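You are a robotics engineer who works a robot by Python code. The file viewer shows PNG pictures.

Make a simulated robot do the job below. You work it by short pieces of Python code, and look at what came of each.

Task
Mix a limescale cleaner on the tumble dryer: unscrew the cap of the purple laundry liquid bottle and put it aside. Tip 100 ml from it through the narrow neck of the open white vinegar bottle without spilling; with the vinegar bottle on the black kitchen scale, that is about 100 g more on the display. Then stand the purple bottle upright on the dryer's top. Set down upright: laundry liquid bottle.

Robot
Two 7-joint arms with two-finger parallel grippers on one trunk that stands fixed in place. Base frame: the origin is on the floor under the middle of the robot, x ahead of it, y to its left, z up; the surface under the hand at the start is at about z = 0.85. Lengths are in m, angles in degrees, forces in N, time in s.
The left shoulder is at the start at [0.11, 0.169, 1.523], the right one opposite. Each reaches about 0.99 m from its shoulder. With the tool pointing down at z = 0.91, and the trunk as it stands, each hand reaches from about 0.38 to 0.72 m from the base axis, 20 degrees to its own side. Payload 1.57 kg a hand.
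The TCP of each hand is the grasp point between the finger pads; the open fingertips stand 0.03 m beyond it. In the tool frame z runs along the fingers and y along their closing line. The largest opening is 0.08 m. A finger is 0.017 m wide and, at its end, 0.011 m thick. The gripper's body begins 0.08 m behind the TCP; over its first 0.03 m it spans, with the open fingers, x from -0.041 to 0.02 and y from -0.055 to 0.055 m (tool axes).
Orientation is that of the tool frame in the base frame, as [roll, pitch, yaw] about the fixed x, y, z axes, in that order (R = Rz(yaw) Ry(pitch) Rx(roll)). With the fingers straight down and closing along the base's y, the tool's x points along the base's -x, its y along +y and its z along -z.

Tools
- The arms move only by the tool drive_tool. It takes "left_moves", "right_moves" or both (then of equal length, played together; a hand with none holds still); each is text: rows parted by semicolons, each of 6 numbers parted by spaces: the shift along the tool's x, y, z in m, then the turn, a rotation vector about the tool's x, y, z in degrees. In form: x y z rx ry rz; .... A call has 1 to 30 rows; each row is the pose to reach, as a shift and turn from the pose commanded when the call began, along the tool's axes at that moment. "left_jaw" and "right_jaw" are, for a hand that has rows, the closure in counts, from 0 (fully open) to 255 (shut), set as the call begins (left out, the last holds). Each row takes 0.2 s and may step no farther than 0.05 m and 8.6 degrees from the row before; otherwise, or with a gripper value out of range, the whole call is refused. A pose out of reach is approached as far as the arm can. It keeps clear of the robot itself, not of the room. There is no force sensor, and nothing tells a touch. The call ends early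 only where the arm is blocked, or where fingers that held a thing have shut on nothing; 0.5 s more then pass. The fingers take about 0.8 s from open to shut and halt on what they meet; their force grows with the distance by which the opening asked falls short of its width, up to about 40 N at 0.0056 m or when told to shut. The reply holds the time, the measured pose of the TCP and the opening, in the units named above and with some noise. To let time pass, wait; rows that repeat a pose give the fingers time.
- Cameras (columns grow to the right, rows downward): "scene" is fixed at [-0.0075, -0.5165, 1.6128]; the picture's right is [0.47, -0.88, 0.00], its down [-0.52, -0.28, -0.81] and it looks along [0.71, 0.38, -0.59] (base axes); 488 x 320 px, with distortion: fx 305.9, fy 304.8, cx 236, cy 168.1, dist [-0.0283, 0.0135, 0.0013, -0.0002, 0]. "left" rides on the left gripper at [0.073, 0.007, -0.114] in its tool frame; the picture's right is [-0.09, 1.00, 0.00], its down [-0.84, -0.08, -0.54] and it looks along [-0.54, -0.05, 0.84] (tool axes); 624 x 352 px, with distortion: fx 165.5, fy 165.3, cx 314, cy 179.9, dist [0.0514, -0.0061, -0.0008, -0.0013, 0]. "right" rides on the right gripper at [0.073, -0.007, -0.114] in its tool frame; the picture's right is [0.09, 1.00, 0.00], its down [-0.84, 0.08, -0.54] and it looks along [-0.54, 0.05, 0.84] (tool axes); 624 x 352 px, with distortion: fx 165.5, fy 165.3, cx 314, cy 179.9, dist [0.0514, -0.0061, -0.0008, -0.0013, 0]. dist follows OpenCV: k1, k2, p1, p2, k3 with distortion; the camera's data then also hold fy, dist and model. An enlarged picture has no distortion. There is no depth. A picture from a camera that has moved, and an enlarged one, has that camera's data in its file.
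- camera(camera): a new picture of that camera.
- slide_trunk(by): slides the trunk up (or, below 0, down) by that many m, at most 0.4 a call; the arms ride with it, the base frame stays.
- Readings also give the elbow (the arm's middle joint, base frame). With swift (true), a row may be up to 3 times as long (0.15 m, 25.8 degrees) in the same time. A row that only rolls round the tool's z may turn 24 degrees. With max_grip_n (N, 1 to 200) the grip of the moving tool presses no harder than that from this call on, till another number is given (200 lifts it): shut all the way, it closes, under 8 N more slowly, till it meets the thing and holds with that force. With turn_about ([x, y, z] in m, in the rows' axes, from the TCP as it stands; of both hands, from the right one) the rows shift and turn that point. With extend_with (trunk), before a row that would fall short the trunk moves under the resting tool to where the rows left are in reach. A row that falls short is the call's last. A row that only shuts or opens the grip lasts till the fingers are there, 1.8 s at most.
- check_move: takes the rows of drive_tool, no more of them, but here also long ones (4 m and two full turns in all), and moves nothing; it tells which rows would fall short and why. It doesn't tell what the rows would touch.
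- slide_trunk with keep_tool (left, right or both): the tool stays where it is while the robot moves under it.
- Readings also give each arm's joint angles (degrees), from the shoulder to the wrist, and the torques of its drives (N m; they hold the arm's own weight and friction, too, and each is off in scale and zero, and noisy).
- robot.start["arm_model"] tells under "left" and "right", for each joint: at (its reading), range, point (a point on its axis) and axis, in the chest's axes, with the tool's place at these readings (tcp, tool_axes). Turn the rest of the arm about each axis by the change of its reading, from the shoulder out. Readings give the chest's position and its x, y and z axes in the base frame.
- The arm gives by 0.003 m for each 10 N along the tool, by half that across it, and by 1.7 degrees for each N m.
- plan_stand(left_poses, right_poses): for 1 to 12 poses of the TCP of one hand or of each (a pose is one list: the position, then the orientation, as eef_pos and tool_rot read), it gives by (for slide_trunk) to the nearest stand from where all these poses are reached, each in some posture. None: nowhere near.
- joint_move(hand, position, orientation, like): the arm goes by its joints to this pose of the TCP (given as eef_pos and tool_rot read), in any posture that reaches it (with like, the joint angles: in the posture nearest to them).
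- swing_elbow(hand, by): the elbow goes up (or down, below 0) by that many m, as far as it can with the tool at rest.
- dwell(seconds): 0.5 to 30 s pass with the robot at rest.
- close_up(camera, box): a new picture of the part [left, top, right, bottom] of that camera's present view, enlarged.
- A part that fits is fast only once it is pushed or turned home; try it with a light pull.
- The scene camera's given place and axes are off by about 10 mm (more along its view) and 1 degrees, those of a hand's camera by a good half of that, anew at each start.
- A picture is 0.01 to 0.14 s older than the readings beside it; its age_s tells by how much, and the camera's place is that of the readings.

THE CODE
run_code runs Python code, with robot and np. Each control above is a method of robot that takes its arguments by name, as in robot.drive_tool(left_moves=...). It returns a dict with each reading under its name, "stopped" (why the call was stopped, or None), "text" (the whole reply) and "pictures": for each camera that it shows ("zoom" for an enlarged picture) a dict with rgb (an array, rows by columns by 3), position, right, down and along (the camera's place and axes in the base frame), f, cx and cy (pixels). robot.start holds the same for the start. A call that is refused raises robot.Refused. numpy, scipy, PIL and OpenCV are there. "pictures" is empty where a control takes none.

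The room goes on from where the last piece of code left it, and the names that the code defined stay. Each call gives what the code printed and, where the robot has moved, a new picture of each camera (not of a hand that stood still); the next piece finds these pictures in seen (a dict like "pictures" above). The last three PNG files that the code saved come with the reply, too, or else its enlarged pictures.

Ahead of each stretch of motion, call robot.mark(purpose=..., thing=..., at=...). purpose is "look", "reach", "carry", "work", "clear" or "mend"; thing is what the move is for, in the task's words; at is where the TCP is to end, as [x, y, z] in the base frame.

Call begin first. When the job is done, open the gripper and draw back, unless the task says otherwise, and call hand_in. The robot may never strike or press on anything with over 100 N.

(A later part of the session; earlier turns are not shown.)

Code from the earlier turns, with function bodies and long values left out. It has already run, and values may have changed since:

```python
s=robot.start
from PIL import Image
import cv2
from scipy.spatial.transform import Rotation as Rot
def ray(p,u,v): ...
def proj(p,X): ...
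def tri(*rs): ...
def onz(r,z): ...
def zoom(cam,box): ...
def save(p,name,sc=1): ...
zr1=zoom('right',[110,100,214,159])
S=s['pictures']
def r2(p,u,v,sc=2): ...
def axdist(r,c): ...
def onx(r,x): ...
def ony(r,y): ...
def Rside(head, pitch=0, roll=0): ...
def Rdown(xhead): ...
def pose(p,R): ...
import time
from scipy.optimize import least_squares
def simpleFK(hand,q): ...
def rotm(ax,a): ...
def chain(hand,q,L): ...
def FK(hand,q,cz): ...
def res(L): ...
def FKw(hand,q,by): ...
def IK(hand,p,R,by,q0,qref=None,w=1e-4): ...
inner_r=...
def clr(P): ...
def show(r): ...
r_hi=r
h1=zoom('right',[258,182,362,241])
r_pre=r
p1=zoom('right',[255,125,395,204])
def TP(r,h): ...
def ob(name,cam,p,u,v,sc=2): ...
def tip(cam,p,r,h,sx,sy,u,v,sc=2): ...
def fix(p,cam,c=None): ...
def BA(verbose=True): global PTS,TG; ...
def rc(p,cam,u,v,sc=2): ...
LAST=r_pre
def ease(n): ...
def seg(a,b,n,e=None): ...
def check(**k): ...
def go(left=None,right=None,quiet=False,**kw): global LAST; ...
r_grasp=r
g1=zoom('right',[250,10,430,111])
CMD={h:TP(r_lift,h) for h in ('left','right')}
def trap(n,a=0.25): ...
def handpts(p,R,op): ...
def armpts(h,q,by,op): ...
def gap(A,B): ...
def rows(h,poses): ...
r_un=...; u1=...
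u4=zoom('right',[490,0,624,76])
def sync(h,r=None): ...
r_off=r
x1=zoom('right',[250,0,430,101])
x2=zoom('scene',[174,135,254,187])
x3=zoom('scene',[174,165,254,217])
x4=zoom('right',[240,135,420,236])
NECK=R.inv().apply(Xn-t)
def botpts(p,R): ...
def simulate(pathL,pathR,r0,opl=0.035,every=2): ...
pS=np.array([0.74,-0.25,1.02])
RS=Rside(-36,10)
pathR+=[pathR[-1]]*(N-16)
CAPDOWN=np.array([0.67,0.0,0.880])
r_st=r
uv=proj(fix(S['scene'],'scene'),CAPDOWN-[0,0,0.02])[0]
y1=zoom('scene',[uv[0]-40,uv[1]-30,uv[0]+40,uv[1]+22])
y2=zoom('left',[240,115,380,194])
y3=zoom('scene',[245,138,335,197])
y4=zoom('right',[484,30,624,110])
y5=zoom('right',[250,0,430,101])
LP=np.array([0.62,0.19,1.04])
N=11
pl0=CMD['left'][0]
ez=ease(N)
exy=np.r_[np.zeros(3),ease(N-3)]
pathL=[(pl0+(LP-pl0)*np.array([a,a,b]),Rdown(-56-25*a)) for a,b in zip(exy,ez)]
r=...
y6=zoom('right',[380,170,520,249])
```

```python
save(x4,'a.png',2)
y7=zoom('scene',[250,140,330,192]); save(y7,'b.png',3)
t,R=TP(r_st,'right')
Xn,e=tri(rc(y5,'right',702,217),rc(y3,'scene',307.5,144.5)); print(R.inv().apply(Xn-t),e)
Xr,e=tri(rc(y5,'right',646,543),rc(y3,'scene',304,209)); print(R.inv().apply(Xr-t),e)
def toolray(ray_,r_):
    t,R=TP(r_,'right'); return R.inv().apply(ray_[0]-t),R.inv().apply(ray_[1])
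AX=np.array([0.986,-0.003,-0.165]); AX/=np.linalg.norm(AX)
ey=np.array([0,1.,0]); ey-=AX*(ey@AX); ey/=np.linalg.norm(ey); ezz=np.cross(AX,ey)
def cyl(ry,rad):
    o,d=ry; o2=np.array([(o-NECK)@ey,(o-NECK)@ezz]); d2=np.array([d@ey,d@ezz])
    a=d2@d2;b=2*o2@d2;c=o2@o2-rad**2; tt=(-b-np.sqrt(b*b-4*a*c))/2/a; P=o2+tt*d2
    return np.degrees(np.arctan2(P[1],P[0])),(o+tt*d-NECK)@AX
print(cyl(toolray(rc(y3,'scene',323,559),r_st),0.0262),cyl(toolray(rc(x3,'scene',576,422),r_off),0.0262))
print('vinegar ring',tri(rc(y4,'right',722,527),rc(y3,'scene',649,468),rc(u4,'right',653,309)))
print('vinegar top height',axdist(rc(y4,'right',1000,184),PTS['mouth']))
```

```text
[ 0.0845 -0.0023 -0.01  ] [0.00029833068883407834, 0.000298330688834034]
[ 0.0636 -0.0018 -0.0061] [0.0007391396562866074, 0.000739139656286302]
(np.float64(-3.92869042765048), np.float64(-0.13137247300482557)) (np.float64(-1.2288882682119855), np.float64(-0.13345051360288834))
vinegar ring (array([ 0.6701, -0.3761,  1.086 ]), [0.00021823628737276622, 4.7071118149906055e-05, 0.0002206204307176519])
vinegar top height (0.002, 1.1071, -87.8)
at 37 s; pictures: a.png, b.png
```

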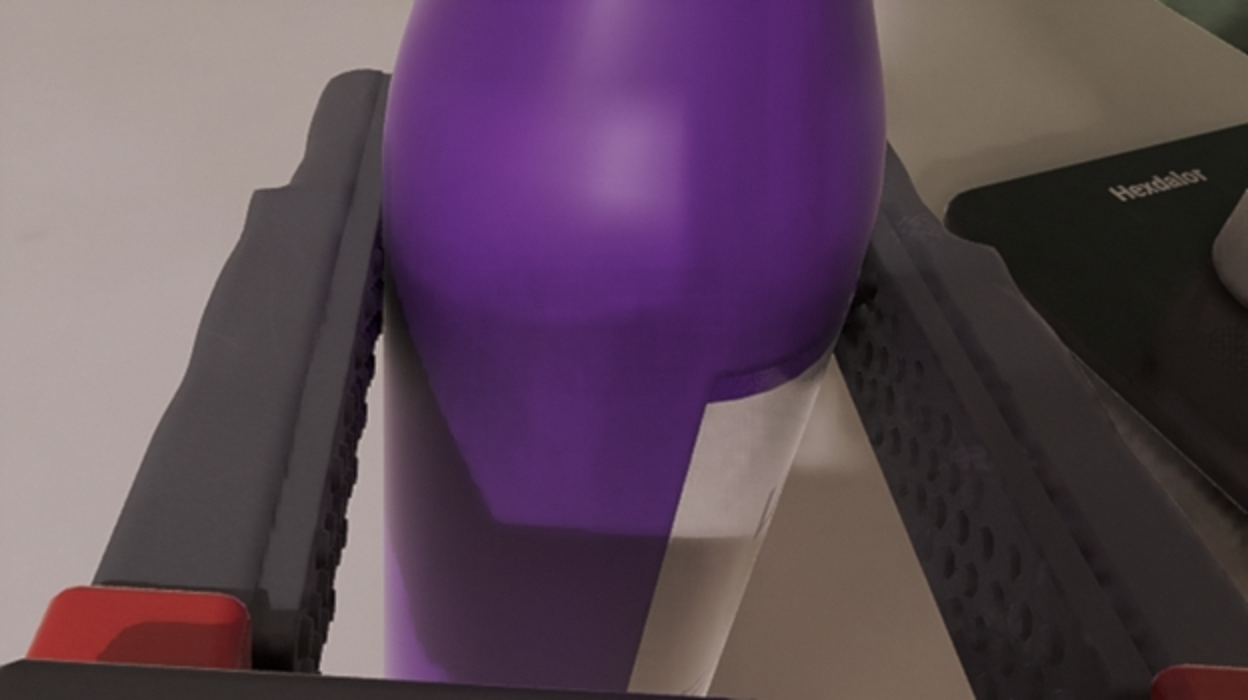

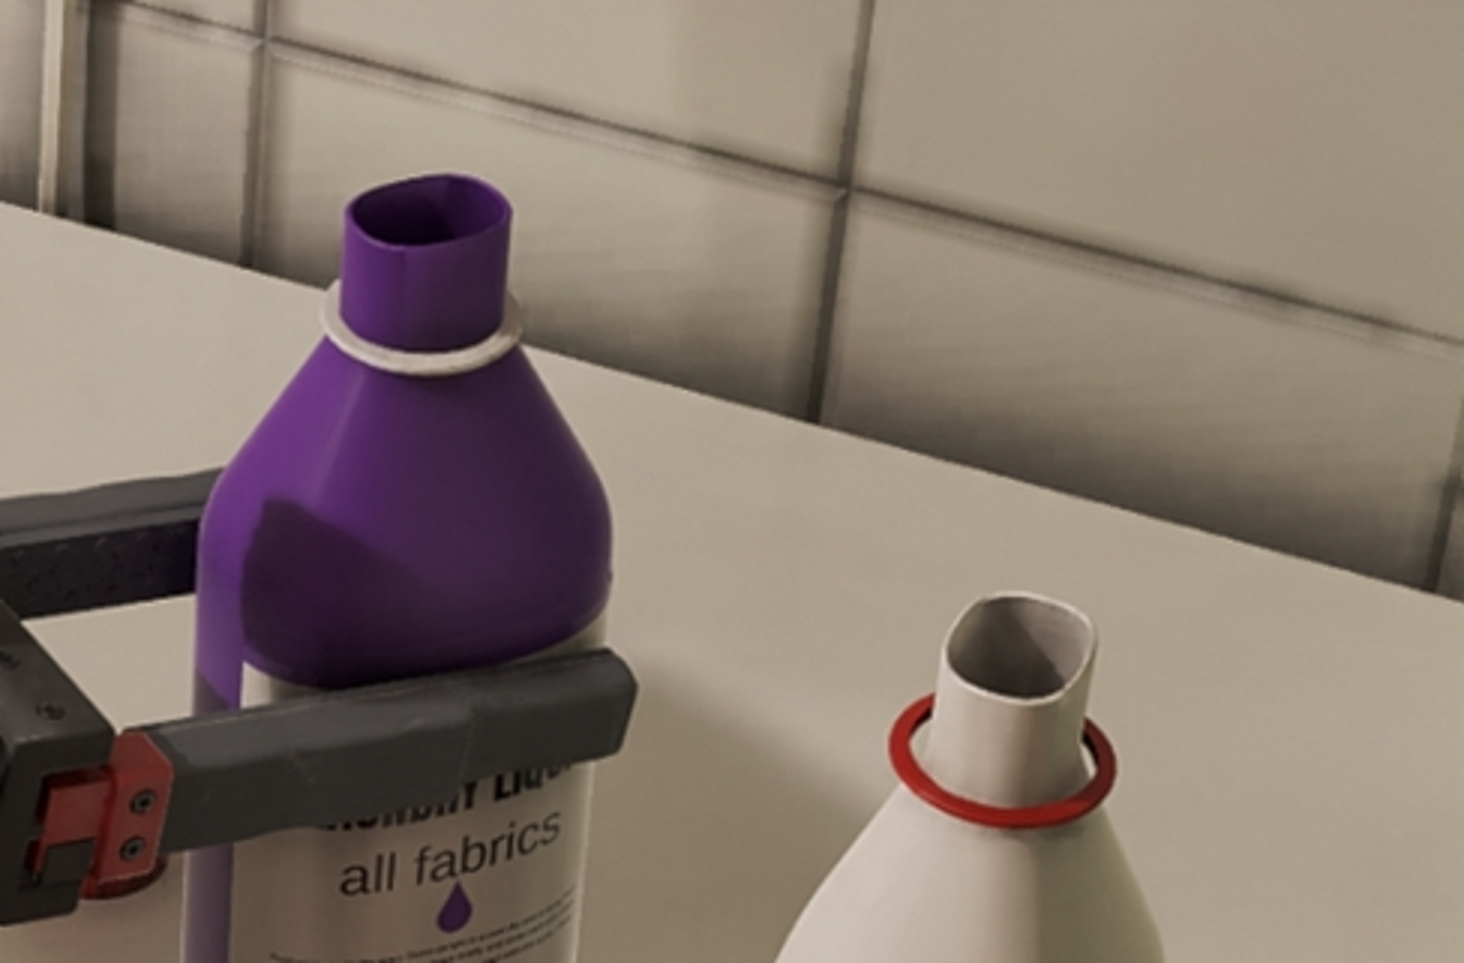

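```python
def fitSE(A,ang0,n=2.8):
    def f(x):
        c,s_=np.cos(x[4]),np.sin(x[4]); d=A[:,:2]-x[:2]; u=d@[c,s_]; v=d@[-s_,c]
        rr=((np.abs(u/x[2]))**x[5]+(np.abs(v/x[3]))**x[5])**(1/x[5])
        return (rr-1)*np.hypot(u,v)*1000
    r=least_squares(f,[*A[:,:2].mean(0),0.014,0.010,np.radians(ang0),n],x_scale=[1e-3]*4+[.1,1]); x=r.x.copy(); x[4]=np.degrees(x[4]); return x,np.abs(r.fun).max()
po=[(345,210),(352,198),(375,187),(410,177),(445,173),(475,177),(498,189),(511,205),(508,218),(490,232),(455,243),(420,248),(390,247),(365,238),(350,224)]
vo=[(941,652),(947,630),(962,609),(985,596),(1015,591),(1050,596),(1080,608),(1096,627),(1096,650),(1085,676),(1065,696),(1035,704),(1000,701),(968,689),(948,672)]
vi=[(947,651),(953,631),(967,612),(988,601),(1015,597),(1048,601),(1076,613),(1090,629),(1090,650),(1080,673),(1061,691),(1035,698),(1001,695),(971,684),(953,669)]
print(Xn,fitSE(np.array([onz(rc(y7,'scene',*q,3),Xn[2]) for q in po]),-40))
print(fitSE(np.array([onz(rc(y7,'scene',*q,3),1.107) for q in vo]),0))
print(fitSE(np.array([onz(rc(y7,'scene',*q,3),1.107) for q in vi]),0))
print(fitSE(np.array([onz(rc(zr1,'right',*q),1.107) for q in inner_r]),0))
# right camera in the tool frame
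for p,rr in ((zr1,s),(h1,r_hi),(p1,r_pre),(g1,r_grasp),(u1,r_un),(x1,r_off),(y5,r_st)):
    t,R=TP(rr,'right'); print(R.inv().apply(p['position']-t),R.inv().apply(p['along']),R.inv().apply(p['right']))
# liquid model
def prof(z): return np.interp(z,[0,0.004,0.128,0.140,0.157,0.172,0.177,0.199],[0.9,1,1,0.92,0.66,0.43,0.39,0.39])
g=0.001
Z,U,V=np.meshgrid(np.arange(0.002,0.199,g)+g/2,np.arange(-0.037,0.037,g)+g/2,np.arange(-0.027,0.027,g)+g/2,indexing='ij')
ins=(np.abs(U/(0.0368*prof(Z)-0.001))**2.6+np.abs(V/(0.0263*prof(Z)-0.001))**2.6)<1
Zi,Vi=Z[ins],V[ins]; print('capacity',ins.sum()/1000)
def keep(th,h=0):
    a=np.radians(th); return ((Zi-0.199)*np.cos(a)-(Vi-0.0093)*np.sin(a)<h).sum()/1000
print([(th,round(keep(th))) for th in (30,40,50,55,60,65,70,74,77,80,82,84,86,88,90,92)])
```

```text
[ 0.744  -0.2513  1.1051] (array([  0.7437,  -0.2514,   0.014 ,   0.0104, -40.2128,   2.4303]), np.float64(0.18377600906041738))
(array([ 0.6701, -0.3757,  0.0142,  0.0109,  0.1108,  2.348 ]), np.float64(0.27294402309548976))
(array([ 0.6701, -0.3757,  0.0128,  0.01  , -1.7819,  2.3287]), np.float64(0.2897306246008321))
(array([ 0.6696, -0.3749,  0.0126,  0.0091,  2.422 ,  2.7018]), np.float64(0.3283239641068769))
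[ 0.0724 -0.0069 -0.1146] [-0.5394  0.0506  0.8406] [ 0.0924  0.9957 -0.0007]
[ 0.0736 -0.0065 -0.1157] [-0.5403  0.0502  0.84  ] [ 0.0923  0.9957 -0.0003]
[ 0.0722 -0.0058 -0.1152] [-0.5396  0.0495  0.8404] [ 0.091   0.9959 -0.0003]
[ 0.072  -0.0068 -0.116 ] [-0.5407  0.0501  0.8397] [ 0.0908  0.9958 -0.0009]
[ 0.0731 -0.0075 -0.1153] [-0.5404  0.0502  0.84  ] [ 0.0918  0.9959 -0.0005]
[ 0.0728 -0.0057 -0.1143] [-0.541   0.0498  0.8396] [ 0.0914  0.9958 -0.0002]
[ 0.0732 -0.0079 -0.1147] [-0.5392  0.0516  0.8406] [ 0.0902  0.996  -0.0034]
capacity 481.348
[(30, 479), (40, 478), (50, 477), (55, 476), (60, 474), (65, 466), (70, 451), (74, 429), (77, 402), (80, 358), (82, 315), (84, 270), (86, 223), (88, 176), (90, 133), (92, 86)]
at 37 s; pictures: none, as the robot has not moved
```

```python
LP=np.array([0.675,0.18,1.03])
robot.mark(purpose='clear',thing='cap of the purple laundry liquid bottle',at=[float(a) for a in LP])
N=11; pl0=CMD['left'][0]; ez=ease(N); exy=np.r_[np.zeros(3),ease(N-3)]
pathL=[(pl0+(LP-pl0)*np.array([a,a,b]),Rdown(-56)) for a,b in zip(exy,ez)]
if 'every row' in check(left=pathL): r=go(left=pathL,left_jaw=0); r_clr=r
CAMP=np.array([0.073,-0.007,-0.1148]); al=np.array([-0.5402,0.0502,0.840]); ri=np.array([0.0914,0.9958,-0.0005]); al/=np.linalg.norm(al); ri-=al*(ri@al); ri/=np.linalg.norm(ri); dn=np.cross(al,ri)
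def repose(p,rr):
    t,R=TP(rr,'right'); q=dict(p); q['position']=t+R.apply(CAMP); q['along']=R.apply(al); q['right']=R.apply(ri); q['down']=R.apply(dn); return q
for pr,ps,uv,rr in ((x1,x2,(501,338),r_off),(y5,y3,(307.5,144.5),r_st)):
    X,e=tri(rc(repose(pr,rr),'right',702,217),rc(ps,'scene',*uv)); t,R=TP(rr,'right'); print(R.inv().apply(X-t),e)
NECK=np.array([0.0844,-0.0013,-0.0098])
NB=np.cos(np.radians(4))*ey-np.sin(np.radians(4))*ezz; LB=np.cross(AX,NB); MB=np.stack([AX,NB,LB],1)
LIP=NECK+0.0104*NB
VM=np.array([0.670,-0.3756,1.107])
def Rp(th,phi):
    a=np.radians(th);f=np.radians(phi); d=np.array([np.cos(f),np.sin(f),0]); z=np.array([0,0,1.])
    aw=np.sin(a)*d+np.cos(a)*z; nw=np.cos(a)*d-np.sin(a)*z
    return Rot.from_matrix(np.stack([aw,nw,np.cross(aw,nw)],1)@MB.T)
PHI=-162; D=np.array([np.cos(np.radians(PHI)),np.sin(np.radians(PHI)),0]); SIDE=np.cross([0,0,1],D)
def pourpose(th,back,up,side=0,phi=PHI):
    R=Rp(th,phi); return (VM-back*D+side*SIDE+[0,0,up]-R.apply(LIP),R)
def state(r):
    t,R=TP(r,'right'); l=t+R.apply(LIP)-VM; a=R.apply(AX)
    return np.array([np.degrees(np.arccos(a[2])),-l@D*1000,l[2]*1000,l@SIDE*1000]).round(2)
aa=np.linspace(0,2*np.pi,36,endpoint=False); se=lambda x:np.sign(x)*np.abs(x)**(2/2.5)
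PS=np.array([NECK+AX*(z-0.199)+NB*0.0263*prof(z)*se(np.cos(a))+LB*0.0368*prof(z)*se(np.sin(a)) for z in np.linspace(0,0.199,70) for a in aa]+[NECK-AX*0.021+0.0175*(NB*np.cos(a)+LB*np.sin(a)) for a in aa])
vprof=lambda d:np.interp(d,[0,0.026,0.045,0.062,0.08,0.24],[0.35,0.37,0.72,0.92,1,1])
VS=np.array([VM+[0.042*vprof(d)*se(np.cos(a)),0.031*vprof(d)*se(np.sin(a)),-d] for d in np.linspace(0,0.238,90) for a in aa]+[VM+[0.018*np.cos(a),0.018*np.sin(a),-0.021] for a in aa])
from scipy.spatial import cKDTree
VT=cKDTree(VS)
def bgap(ps): return VT.query(ps[0]+ps[1].apply(PS))[0].min()
sync('right')
N=20; e=ease(N); end=pourpose(52,0.007,0.022)
l0=CMD['right'][0]+CMD['right'][1].apply(LIP); l1=end[0]+end[1].apply(LIP)
rs=[x[1] for x in seg(CMD['right'],end,N,e)]
pathR=[(l0+(l1-l0)*k+[0.022*np.sin(np.pi*k),0,0.03*np.sin(np.pi*k)]-R.apply(LIP),R) for k,R in zip(e,rs)]
print(np.array([bgap(p) for p in pathR]))
print([(th,round(bgap(pourpose(th,0.005,up)),4)) for th,up in ((55,0.018),(60,0.014),(65,0.011),(70,0.008),(75,0.006),(80,0.005),(85,0.005))])
simulate([CMD['left']]*N,pathR,LAST,0.08,4)
check(right=pathR+[pourpose(th,0.005,0.006) for th in (60,68,76,84,92,100)])
```

```text
every row is in reach
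left err [-0.0014 -0.0003 -0.0001] [0.1 0.  0.1]
stopped: None
clock: 40.9
left_eef_pos: [0.6736, 0.1797, 1.0299]
left_tool_rot: [-179.9, 0.0, -56.1]
left_opening: 0.08
left_joint angles: [47.4, 33.4, -30.7, 1.4, 8.9, -33.4, 139.3]
left_joint torques: [-0.94, 9.44, 1.84, 2.54, -0.11, -0.04, 0.05]
left_elbow: [0.4812, 0.2307, 1.2994]
right_eef_pos: [0.7392, -0.2494, 1.0203]
right_tool_rot: [-178.5, -80.5, -37.3]
right_opening: 0.0531
right_joint angles: [19.2, 6.6, -26.4, 19.1, -104.1, -11.5, -125.9]
right_joint torques: [-0.7, 21.11, -7.57, 8.5, -1.37, 2.73, -0.08]
right_elbow: [0.3492, -0.0659, 1.0347]
left joints allow a turn about the tool's z of: [310.0, -30.0]
trunk travel left (down, up): [-0.722, 0.168]
chest position: [0.0047, 0.0009, 1.322]
chest axes: [[1.0, 0.0, -0.0034], [0.0, 1.0, -0.0003], [0.0034, 0.0003, 1.0]]
[ 0.0842 -0.0013 -0.0088] [0.0005595639422342823, 0.0005595639422344506]
[ 0.0845 -0.0018 -0.0102] [1.1894633966491301e-05, 1.1894633966793059e-05]
[0.0805 0.0799 0.079  0.0781 0.0774 0.0767 0.0754 0.0739 0.0722 0.0697 0.0658 0.0573 0.0477 0.038  0.0289 0.0208 0.0143 0.0095 0.0066 0.0057]
[(55, np.float64(0.0034)), (60, np.float64(0.0048)), (65, np.float64(0.0061)), (70, np.float64(0.0043)), (75, np.float64(0.0035)), (80, np.float64(0.0036)), (85, np.float64(0.0045))]
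3 [  18.    8.  -25.   19. -105.  -13. -118.] [ 47.  33. -30.   1.   9. -33. 139.] 0.0 0.0 0.202 0.319 0.205 0.218
7 [  16.   11.  -21.   17. -106.  -16.  -96.] [ 47.  33. -30.   1.   9. -33. 139.] 0.0 0.0 0.186 0.337 0.212 0.207
11 [  13.   14.  -18.   15. -106.  -20.  -73.] [ 47.  33. -30.   1.   9. -33. 139.] 0.0 0.0 0.175 0.365 0.217 0.191
15 [  12.   15.  -16.   14. -105.  -22.  -58.] [ 47.  33. -30.   1.   9. -33. 139.] 0.0 0.0 0.177 0.39 0.218 0.174
19 [  12.   15.  -15.   14. -104.  -23.  -52.] [ 47.  33. -30.   1.   9. -33. 139.] 0.0 0.0 0.181 0.401 0.218 0.165
min gap 0.17452364011688806
every row is in reach
at 41 s; pictures: scene, left
```

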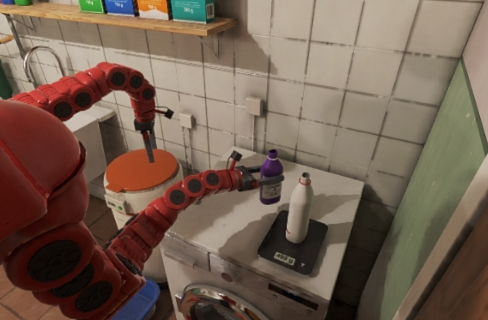

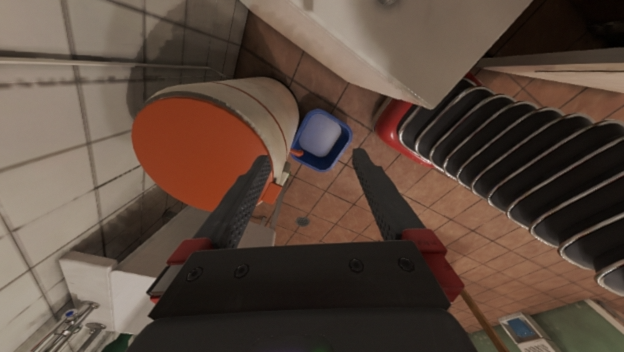

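```python
print('cap would be at px',proj(fix(seen['left'],'left'),[0.67,0,0.86]))
N=20; e=ease(N); end=pourpose(55,0.006,0.030)
l1=end[0]+end[1].apply(LIP)
rs=[x[1] for x in seg(CMD['right'],end,N,e)]
pathR=[(l0+(l1-l0)*k+[0.018*np.sin(np.pi*k),0,0.022*np.sin(np.pi*k)]-R.apply(LIP),R) for k,R in zip(e,rs)]
print(np.array([bgap(p) for p in pathR]))
robot.mark(purpose='carry',thing='purple laundry liquid bottle, to the neck of the vinegar bottle',at=[float(a) for a in end[0]])
r=go(right=pathR); print(state(r))
def look():
    global kS,kR,kD
    kS=zoom('scene',[265,148,345,200]); kR=zoom('right',[300,0,440,79]); kD=zoom('scene',[245,215,335,275])
    save(kS,'a.png',2); save(kR,'b.png',2); save(kD,'c.png',1)
look(); r55=r; kS55,kR55=kS,kR
```

```text
cap would be at px [[392.9459 -20.1187]]
[0.0805 0.0798 0.0788 0.0776 0.0766 0.0753 0.0735 0.0714 0.0692 0.0667 0.0628 0.0543 0.0456 0.0371 0.0294 0.023  0.0181 0.015  0.0134 0.0129]
right err [-0.0006 -0.      0.0005] [0.08 0.23 0.45]
stopped: None
clock: 45.3
left_eef_pos: [0.6736, 0.1794, 1.03]
left_tool_rot: [-179.9, 0.0, -56.1]
left_opening: 0.08
left_joint angles: [47.5, 33.4, -30.8, 1.4, 8.9, -33.4, 139.3]
left_joint torques: [-0.45, 9.95, 1.73, 2.77, -0.1, -0.04, 0.03]
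left_elbow: [0.4812, 0.2307, 1.2994]
right_eef_pos: [0.7449, -0.3467, 1.0962]
right_tool_rot: [-92.4, -34.5, -150.7]
right_opening: 0.0531
right_joint angles: [5.4, 15.0, -10.6, 14.7, -97.3, -23.0, -51.5]
right_joint torques: [-1.06, 27.17, -1.41, 10.63, -2.72, 1.32, 0.06]
right_elbow: [0.4344, -0.1172, 1.0592]
right joints allow a turn about the tool's z of: [220.0, -140.0]
trunk travel left (down, up): [-0.722, 0.168]
chest position: [0.0051, 0.0007, 1.322]
chest axes: [[1.0, 0.0, -0.0037], [0.0, 1.0, -0.0002], [0.0037, 0.0002, 1.0]]
[55.47  5.1  29.85 -0.45]
at 45 s; pictures: scene, right, a.png, b.png, c.png
```

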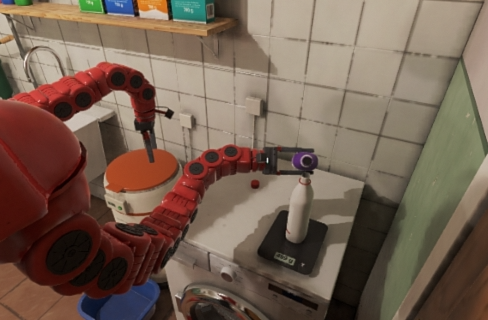

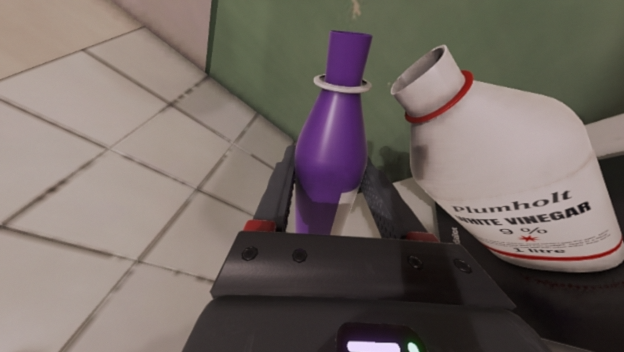

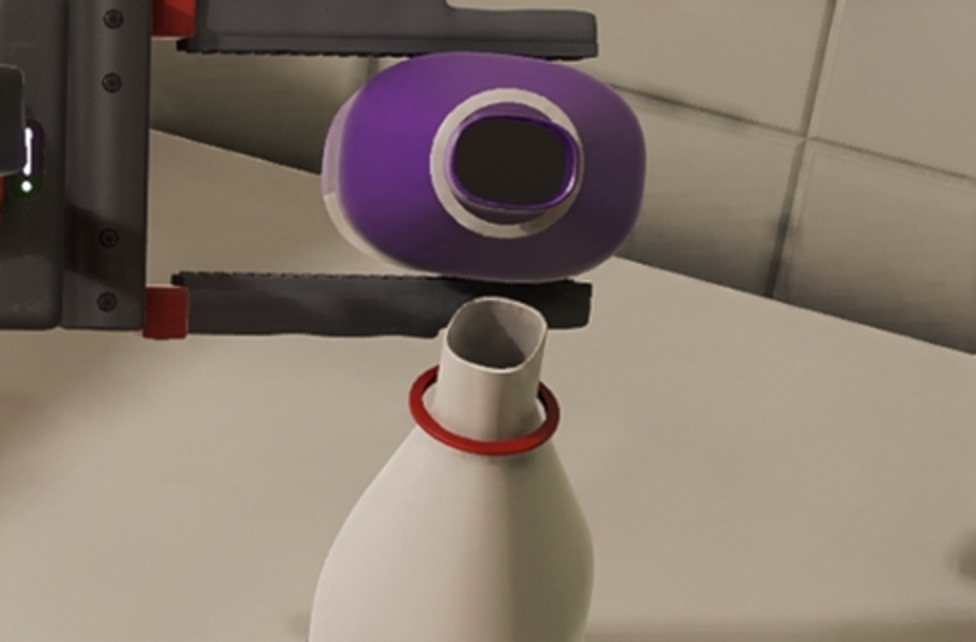

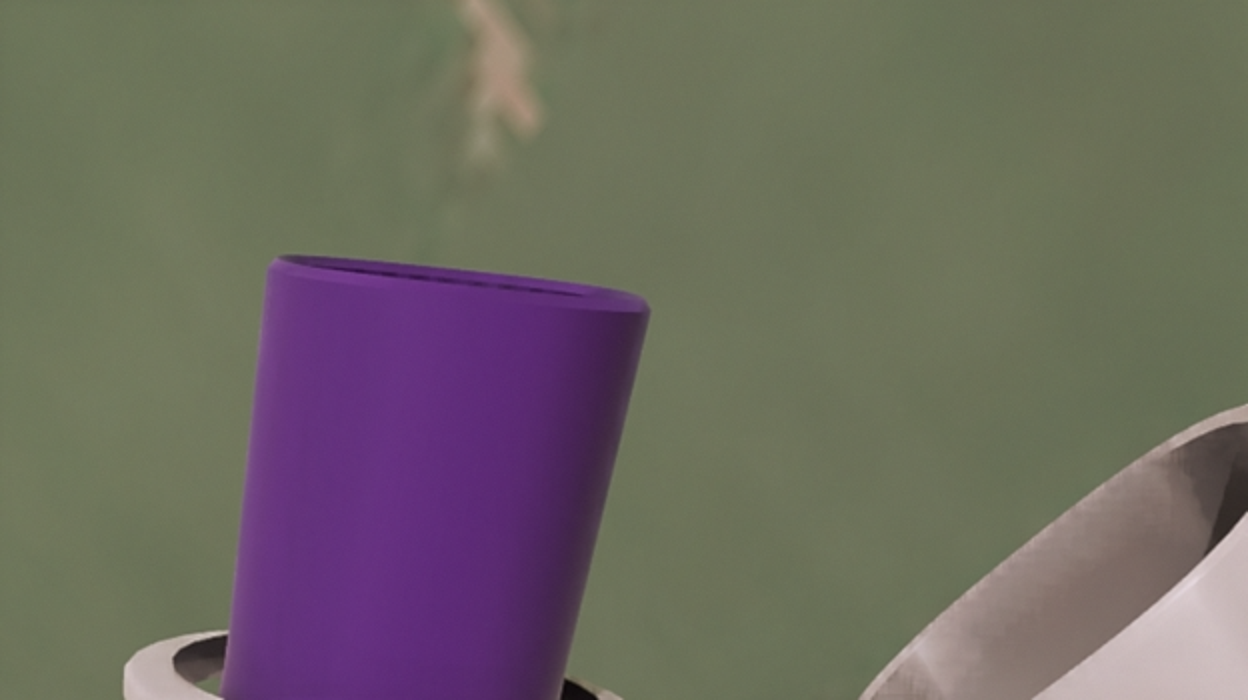

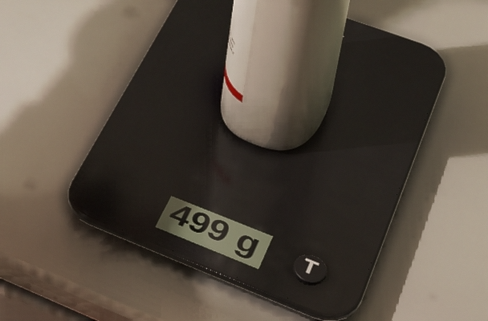

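```python
aa2=np.linspace(0,2*np.pi,40,endpoint=False)
VRIM=np.array([VM+[0.0142*se(np.cos(a)),0.0107*se(np.sin(a)),0] for a in aa2])
PRIM=np.array([NECK+NB*0.0104*se(np.cos(a))+LB*0.014*se(np.sin(a)) for a in aa2])
def overlay(p,cam,rr,name,sc=2):
    q=fix(repose(p,rr) if cam=='right' else p,cam); t,R=TP(rr,'right')
    im=cv2.resize(p['rgb'],None,fx=sc,fy=sc,interpolation=cv2.INTER_CUBIC)
    l=t+R.apply(LIP)
    for P,col in ((VRIM,(0,255,0)),(t+R.apply(PRIM),(255,255,0)),(np.array([l,np.r_[l[:2],VM[2]]]),(255,0,0)),(VM[None],(0,255,255))):
        for u,v in (proj(q,P)+.5)*sc-.5: cv2.circle(im,(int(round(u)),int(round(v))),2,col,-1)
    save(im,name)
kR=zoom('right',[290,10,490,123]); kR55=kR
overlay(kS,'scene',r,'a.png',3); overlay(kR,'right',r,'b.png')
kD=zoom('scene',[245,232,325,284]); save(kD,'c.png',2)
```

```text
at 45 s; pictures: a.png, b.png, c.png
```

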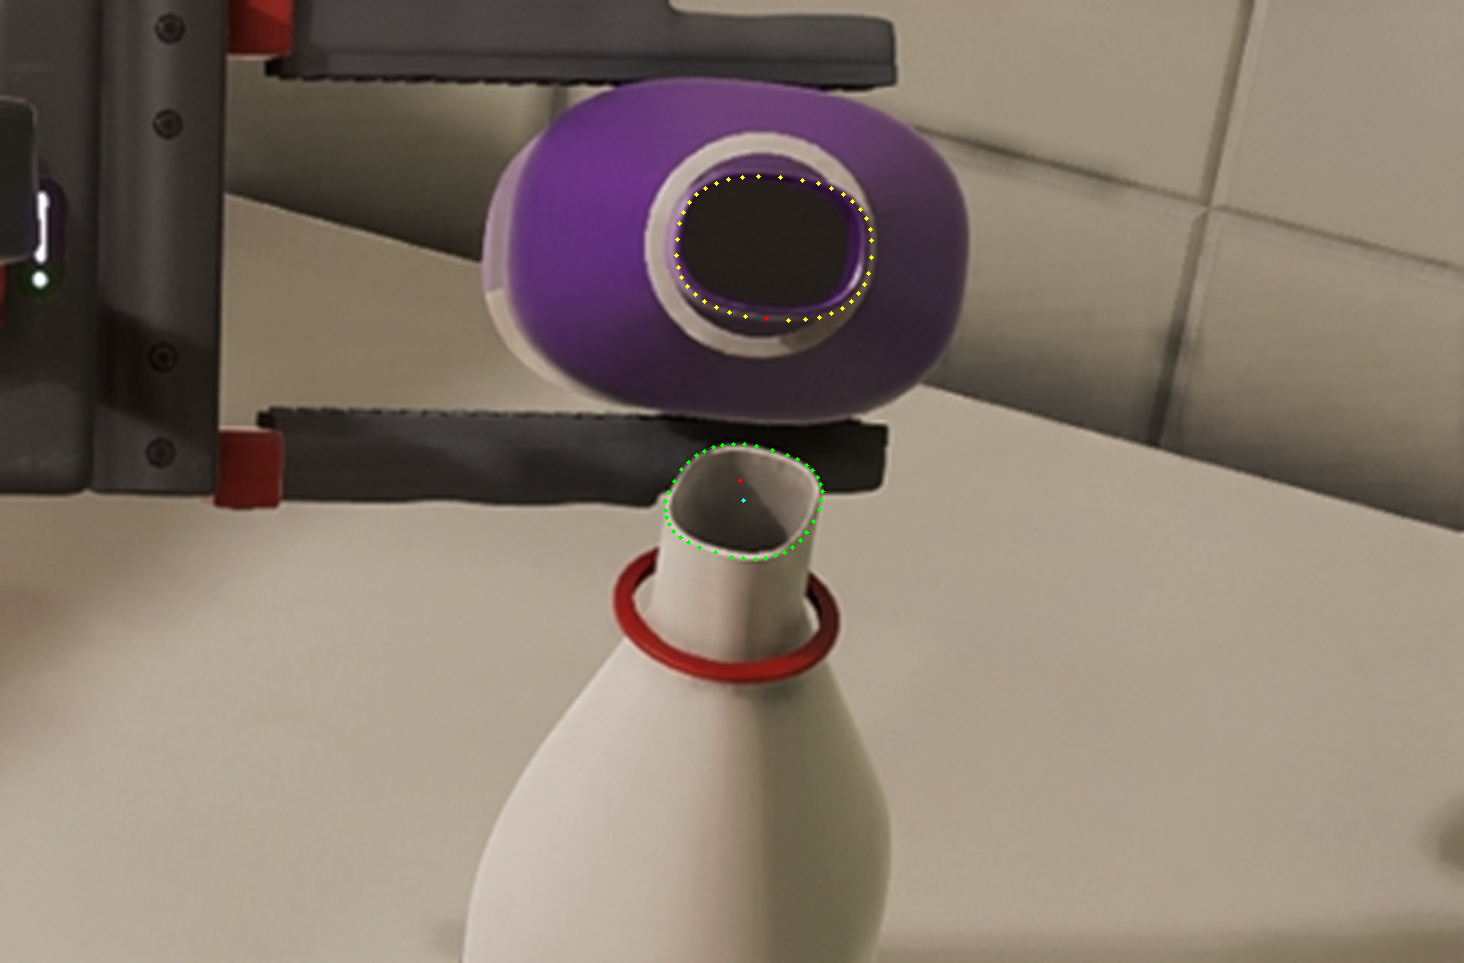

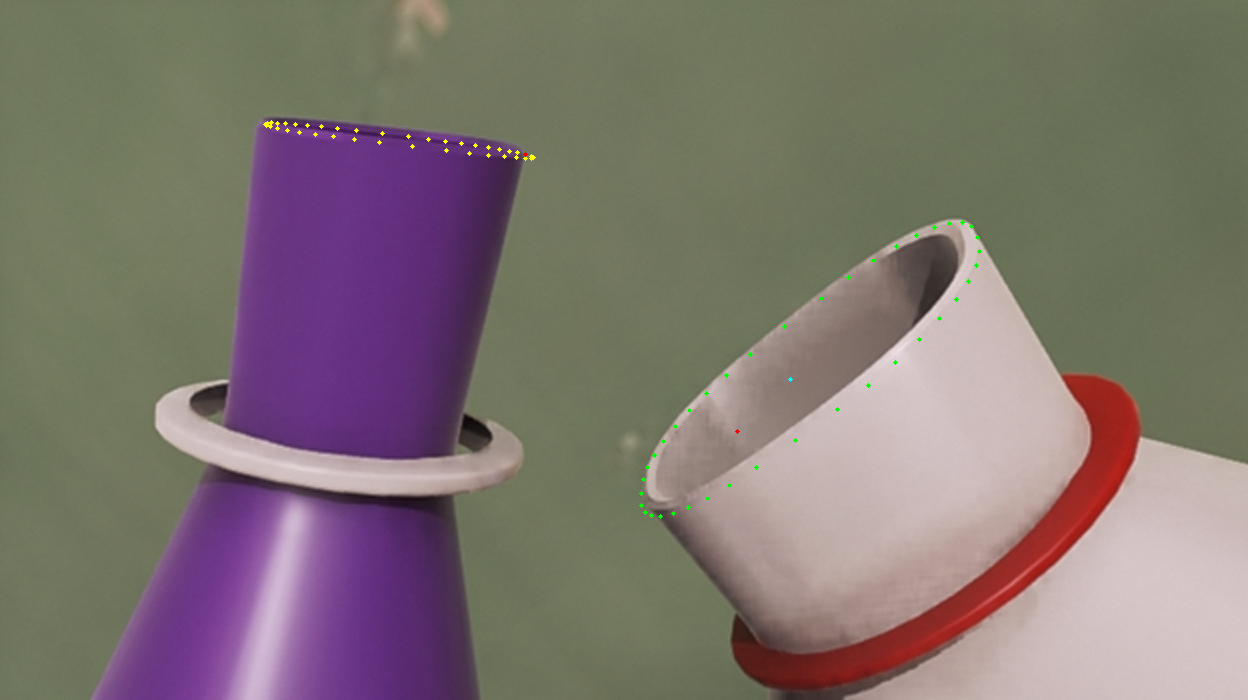

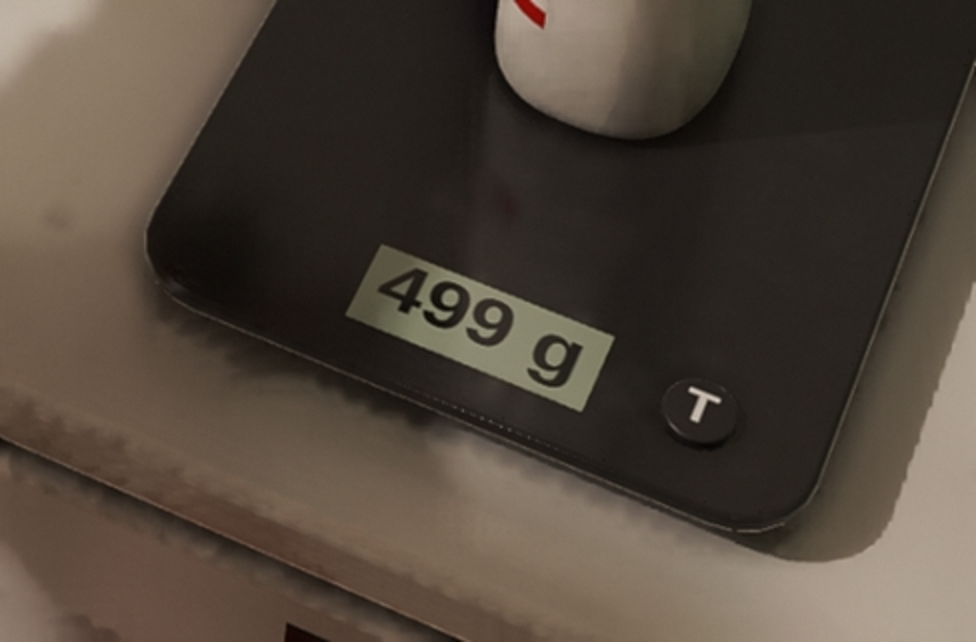

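```python
from PIL import ImageFont, ImageDraw
NECK=NECK+np.array([0.0003,-0.0007,-0.0005]); LIP=NECK+0.0103*NB
PRIM=np.array([NECK+NB*0.0103*se(np.cos(a))+LB*0.014*se(np.sin(a)) for a in aa2])
VM=np.array([0.6697,-0.3756,1.1074]); VRIM=np.array([VM+[0.0142*se(np.cos(a)),0.0105*se(np.sin(a)),0] for a in aa2])
DBOX=[245,232,325,284]
Hm=cv2.getPerspectiveTransform(np.float32([(381,245),(613,336),(583,412),(346,314)])/2-0.25,np.float32([(0,0),(300,0),(300,120),(0,120)]))
def rect(p): return cv2.warpPerspective(cv2.cvtColor(p['rgb'],cv2.COLOR_RGB2GRAY),Hm,(300,120),flags=cv2.INTER_CUBIC)
fonts=[]
for nm in ('Roboto-Bold.ttf','DejaVuSans-Bold.ttf','LiberationSans-Bold.ttf'):
    try: fonts.append((ImageFont.truetype(nm,100),0)); print('have',nm)
    except Exception as ex: pass
try: fonts.append((ImageFont.load_default(100),3)); print('have default')
except Exception as ex: print(ex)
def nrm(m):
    ys,xs=np.nonzero(m>0.5); m=m[ys.min():ys.max()+1,xs.min():xs.max()+1]
    h,w=m.shape
    if w/h<0.56: pad=int((0.72*h-w)/2); m=np.pad(m,((0,0),(pad,pad)))
    m=cv2.GaussianBlur(np.pad(cv2.resize(m.astype(np.float32),(24,32),interpolation=cv2.INTER_AREA),2),(0,0),1.0); m=m-m.mean(); return m/np.linalg.norm(m)
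TPL={d:[] for d in range(10)}
for ft,sw in fonts:
    for d in range(10):
        im=Image.new('L',(160,160)); ImageDraw.Draw(im).text((30,10),str(d),font=ft,fill=255,stroke_width=sw); TPL[d].append(nrm(np.array(im)/255))
def cells(g):
    g=g.astype(float); bg=np.percentile(g[8:-8,8:-8],75); fg=np.percentile(g[8:-8,8:-8],3); m=np.clip((bg-g)/(bg-fg),0,1); m[:8]=0;m[-8:]=0;m[:,:8]=0;m[:,-8:]=0
    return m
m=cells(rect(kD)); col=(m>0.5).sum(0); print(np.nonzero(np.diff((col>0).astype(int)))[0])
save(rect(kD),'a.png',3)
```

```text
have default
[ 10  77  81 130 138 186 221 272]
at 45 s; pictures: a.png
```

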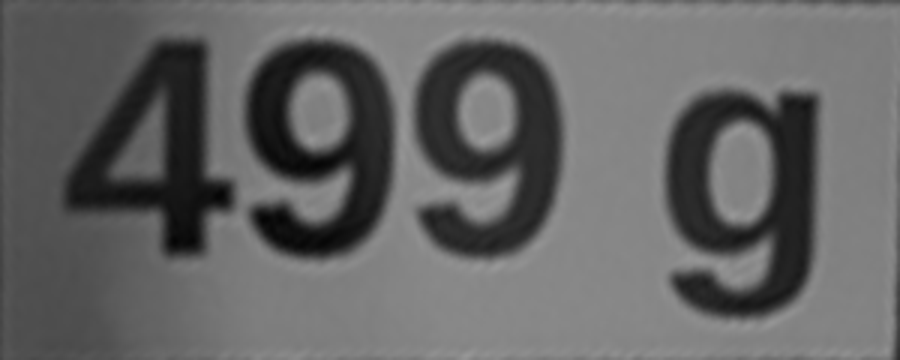

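```python
from scipy import ndimage as ndi
for sw in (2,4):
    for d in range(10):
        im=Image.new('L',(160,160)); ImageDraw.Draw(im).text((30,10),str(d),font=fonts[-1][0],fill=255,stroke_width=sw); TPL[d].append(nrm(np.array(im)/255))
# a '1' with a foot, as some bold sans fonts draw it
im=np.zeros((80,60),np.uint8); cv2.rectangle(im,(23,4),(37,74),255,-1); cv2.rectangle(im,(5,63),(53,74),255,-1); cv2.fillPoly(im,[np.array([(24,4),(6,16),(6,27),(24,16)])],255); TPL[1].append(nrm(im/255))
def ocr(p):
    g=cv2.GaussianBlur(rect(p).astype(np.float32),(0,0),1); bg=cv2.morphologyEx(g,cv2.MORPH_CLOSE,np.ones((35,35),np.uint8)); dd=bg-g
    out=[];sc=[]
    for a,b in ((19,79),(79,135),(135,193)):
        c=dd[6:96,a:b]; c=np.clip(c/np.percentile(c,92),0,1)
        lab,n=ndi.label(c>0.5); k=1+np.argmax(ndi.sum(c>0.5,lab,range(1,n+1))); c=c*ndi.binary_dilation(lab==k,iterations=2)
        v=nrm(c); S_=np.array([max((v*t).sum() for t in TPL[d]) for d in range(10)]); o=np.argsort(-S_); out.append(o[0]); sc.append((round(float(S_[o[0]]),2),int(o[1]),round(float(S_[o[1]]),2)))
    return int(out[0]*100+out[1]*10+out[2]),sc
t=time.time(); kD=zoom('scene',DBOX); print(time.time()-t); t=time.time(); print(ocr(kD),time.time()-t)
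def upof(th): return float(np.interp(th,[55,62,68,73,78,82,90],[0.030,0.018,0.0115,0.008,0.006,0.005,0.005]))
print([(th,round(bgap(pourpose(th,0.004,upof(th))),4)) for th in range(56,92,3)])
```

```text
0.5542843341827393
(499, [(0.89, 1, 0.72), (0.94, 0, 0.8), (0.94, 8, 0.8)]) 0.005261659622192383
[(56, np.float64(0.0105)), (59, np.float64(0.0067)), (62, np.float64(0.0044)), (65, np.float64(0.0052)), (68, np.float64(0.0058)), (71, np.float64(0.0052)), (74, np.float64(0.0041)), (77, np.float64(0.0036)), (80, np.float64(0.0033)), (83, np.float64(0.0034)), (86, np.float64(0.0041)), (89, np.float64(0.0047))]
at 45 s; pictures: 147_zoom.png
```

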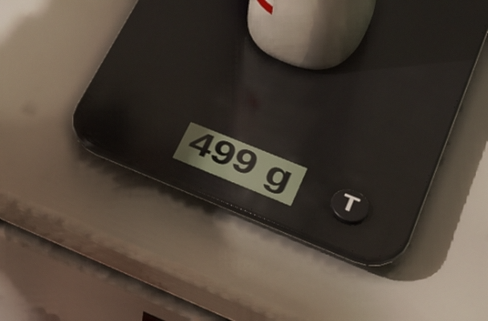

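```python
TH=55.; BACK=0.0045; SD=0.0; DUP=0.0
LOG=[]
def pp_(th): return pourpose(th,BACK,upof(th)+DUP,SD)
def tilt(th,n,e=None):
    global TH
    e=np.arange(1,n+1)/n if e is None else e
    off=CMD['right'][0]-pp_(TH)[0]
    path=[(pp_(TH+(th-TH)*k)[0]+off*(1-k),pp_(TH+(th-TH)*k)[1]) for k in e]
    r=go(right=path,quiet=True); TH=th; return r
def weigh(r):
    global kD
    kD=zoom('scene',DBOX); w,sc=ocr(kD); LOG.append((r['clock'],TH,w,kD)); print(r['clock'],round(TH,2),state(r),w,sc); return w
def look(r):
    global kS,kR
    kS=zoom('scene',[265,150,345,202]); kR=zoom('right',[300,0,460,90])
    overlay(kS,'scene',r,'a.png',2); overlay(kR,'right',r,'b.png'); save(kS['rgb'][80:240,170:330],'c.png',5)
robot.mark(purpose='work',thing='tip 100 ml from the purple laundry liquid bottle into the vinegar bottle',at=[float(a) for a in pp_(86)[0]])
for th,n in ((62,5),(67,4),(71,4)):
    r=tilt(th,n); w=weigh(r)
    if w!=499 or r['stopped']: break
look(r)
```

```text
46.7 62 [61.85  3.05 18.    0.77] 499 [(0.91, 1, 0.71), (0.94, 0, 0.8), (0.94, 8, 0.8)]
48.4 67 [67.18  4.25 11.43 -0.92] 499 [(0.93, 1, 0.69), (0.94, 0, 0.8), (0.94, 8, 0.8)]
49.6 71 [70.94  2.58  8.71  0.21] 499 [(0.93, 1, 0.68), (0.94, 0, 0.8), (0.94, 8, 0.8)]
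at 50 s; pictures: scene, right, a.png, b.png, c.png
```

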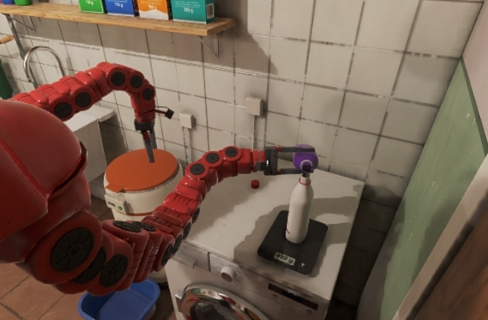

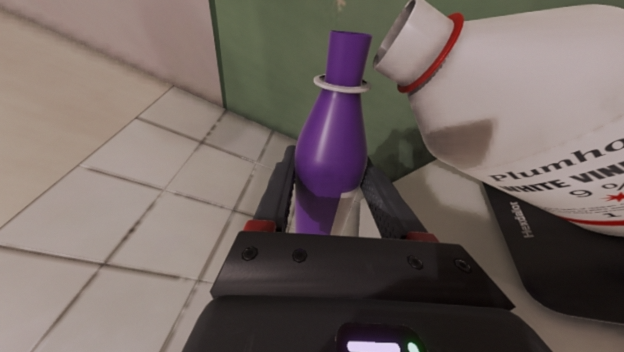

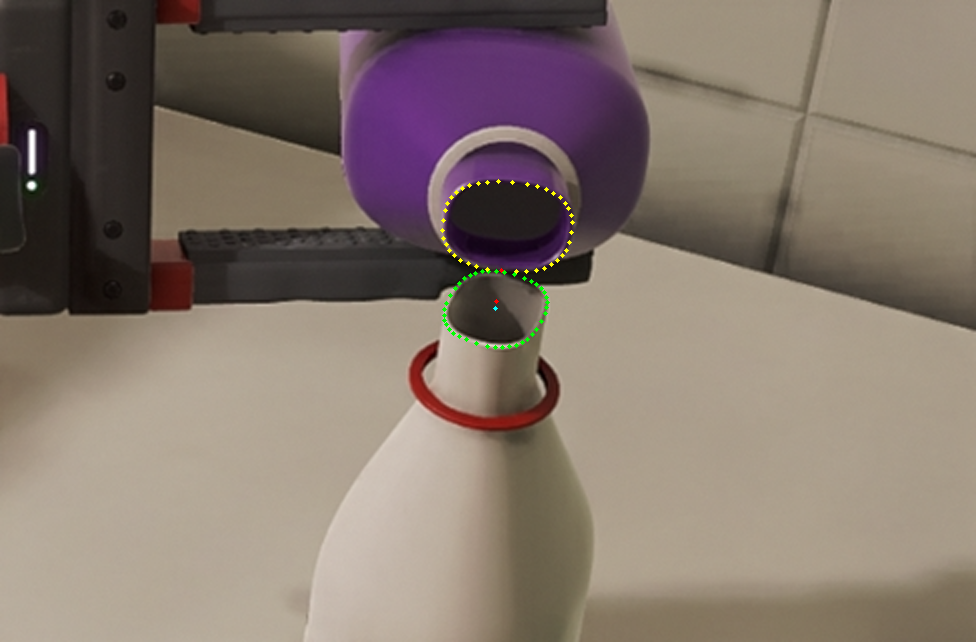

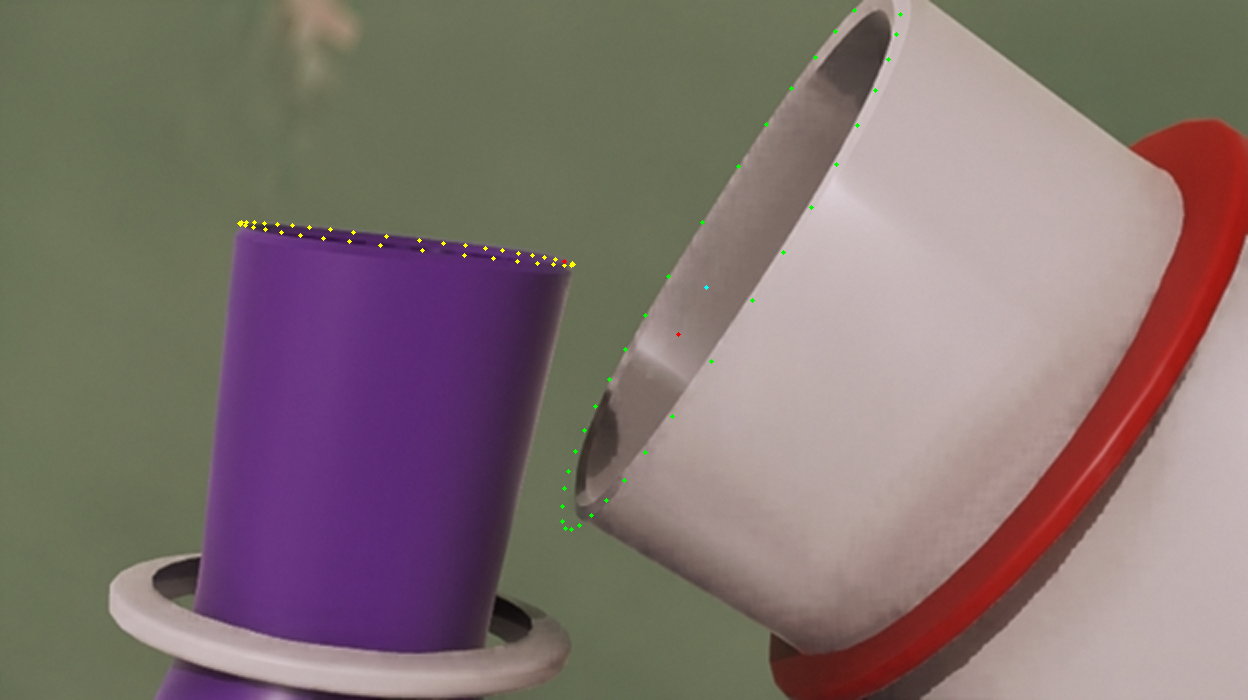

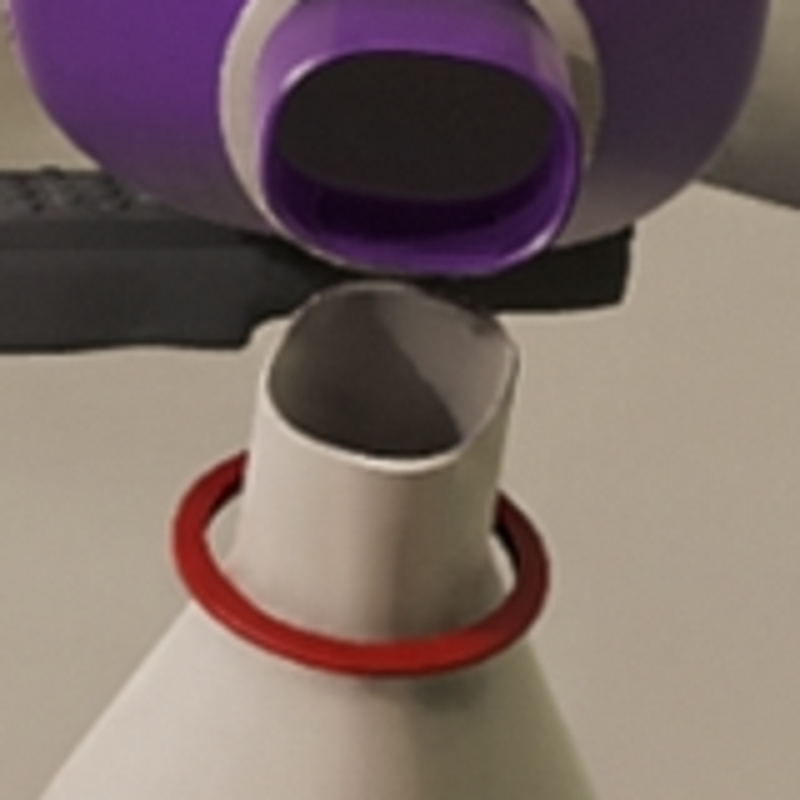

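```python
def lipcol(p): return p['rgb'][124:138,290:300].reshape(-1,3).mean(0)
c0=lipcol(kR); print(c0)
BACK=0.005
while TH<79.9:
    r=tilt(TH+1.5 if TH<73.9 else TH+1,2); w=weigh(r)
    kR=zoom('right',[300,0,460,90]); c=lipcol(kR); dc=np.abs(c/c.sum()-c0/c0.sum()).sum(); print('   ',c.round(0),round(dc,3))
    if w!=499 or r['stopped'] or dc>0.04: break
look(r)
```

```text
[104.9571 110.5786  87.0286]
50.3 72.5 [72.76  3.65  7.45  0.4 ] 499 [(0.93, 1, 0.68), (0.94, 0, 0.8), (0.94, 8, 0.8)]
    [110. 116.  91.] 0.002
51.2 74.0 [73.91  3.45  7.08  1.77] 499 [(0.93, 1, 0.69), (0.94, 0, 0.8), (0.94, 8, 0.8)]
    [ 97. 102.  79.] 0.006
51.9 75.0 [75.24  3.33  6.22  1.69] 499 [(0.93, 1, 0.67), (0.94, 0, 0.8), (0.94, 8, 0.8)]
    [103. 108.  84.] 0.004
52.7 76.0 [76.09  3.15  5.14  1.62] 499 [(0.93, 1, 0.66), (0.93, 0, 0.79), (0.94, 8, 0.8)]
    [101. 106.  82.] 0.006
53.6 77.0 [77.24  3.4   5.85  1.07] 499 [(0.93, 1, 0.65), (0.94, 0, 0.8), (0.94, 8, 0.8)]
    [102. 107.  83.] 0.004
54.6 78.0 [78.    3.68  4.61  2.21] 499 [(0.93, 1, 0.66), (0.94, 0, 0.8), (0.94, 8, 0.8)]
    [110. 116.  90.] 0.005
55.5 79.0 [79.13  4.07  3.13  1.52] 499 [(0.93, 1, 0.66), (0.93, 0, 0.8), (0.94, 8, 0.8)]
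    [108. 113.  88.] 0.004
56.5 80.0 [80.08  2.77  5.02  0.71] 499 [(0.93, 1, 0.65), (0.94, 0, 0.8), (0.94, 8, 0.8)]
    [106. 112.  87.] 0.003
at 57 s; pictures: scene, right, a.png, b.png, c.png
```

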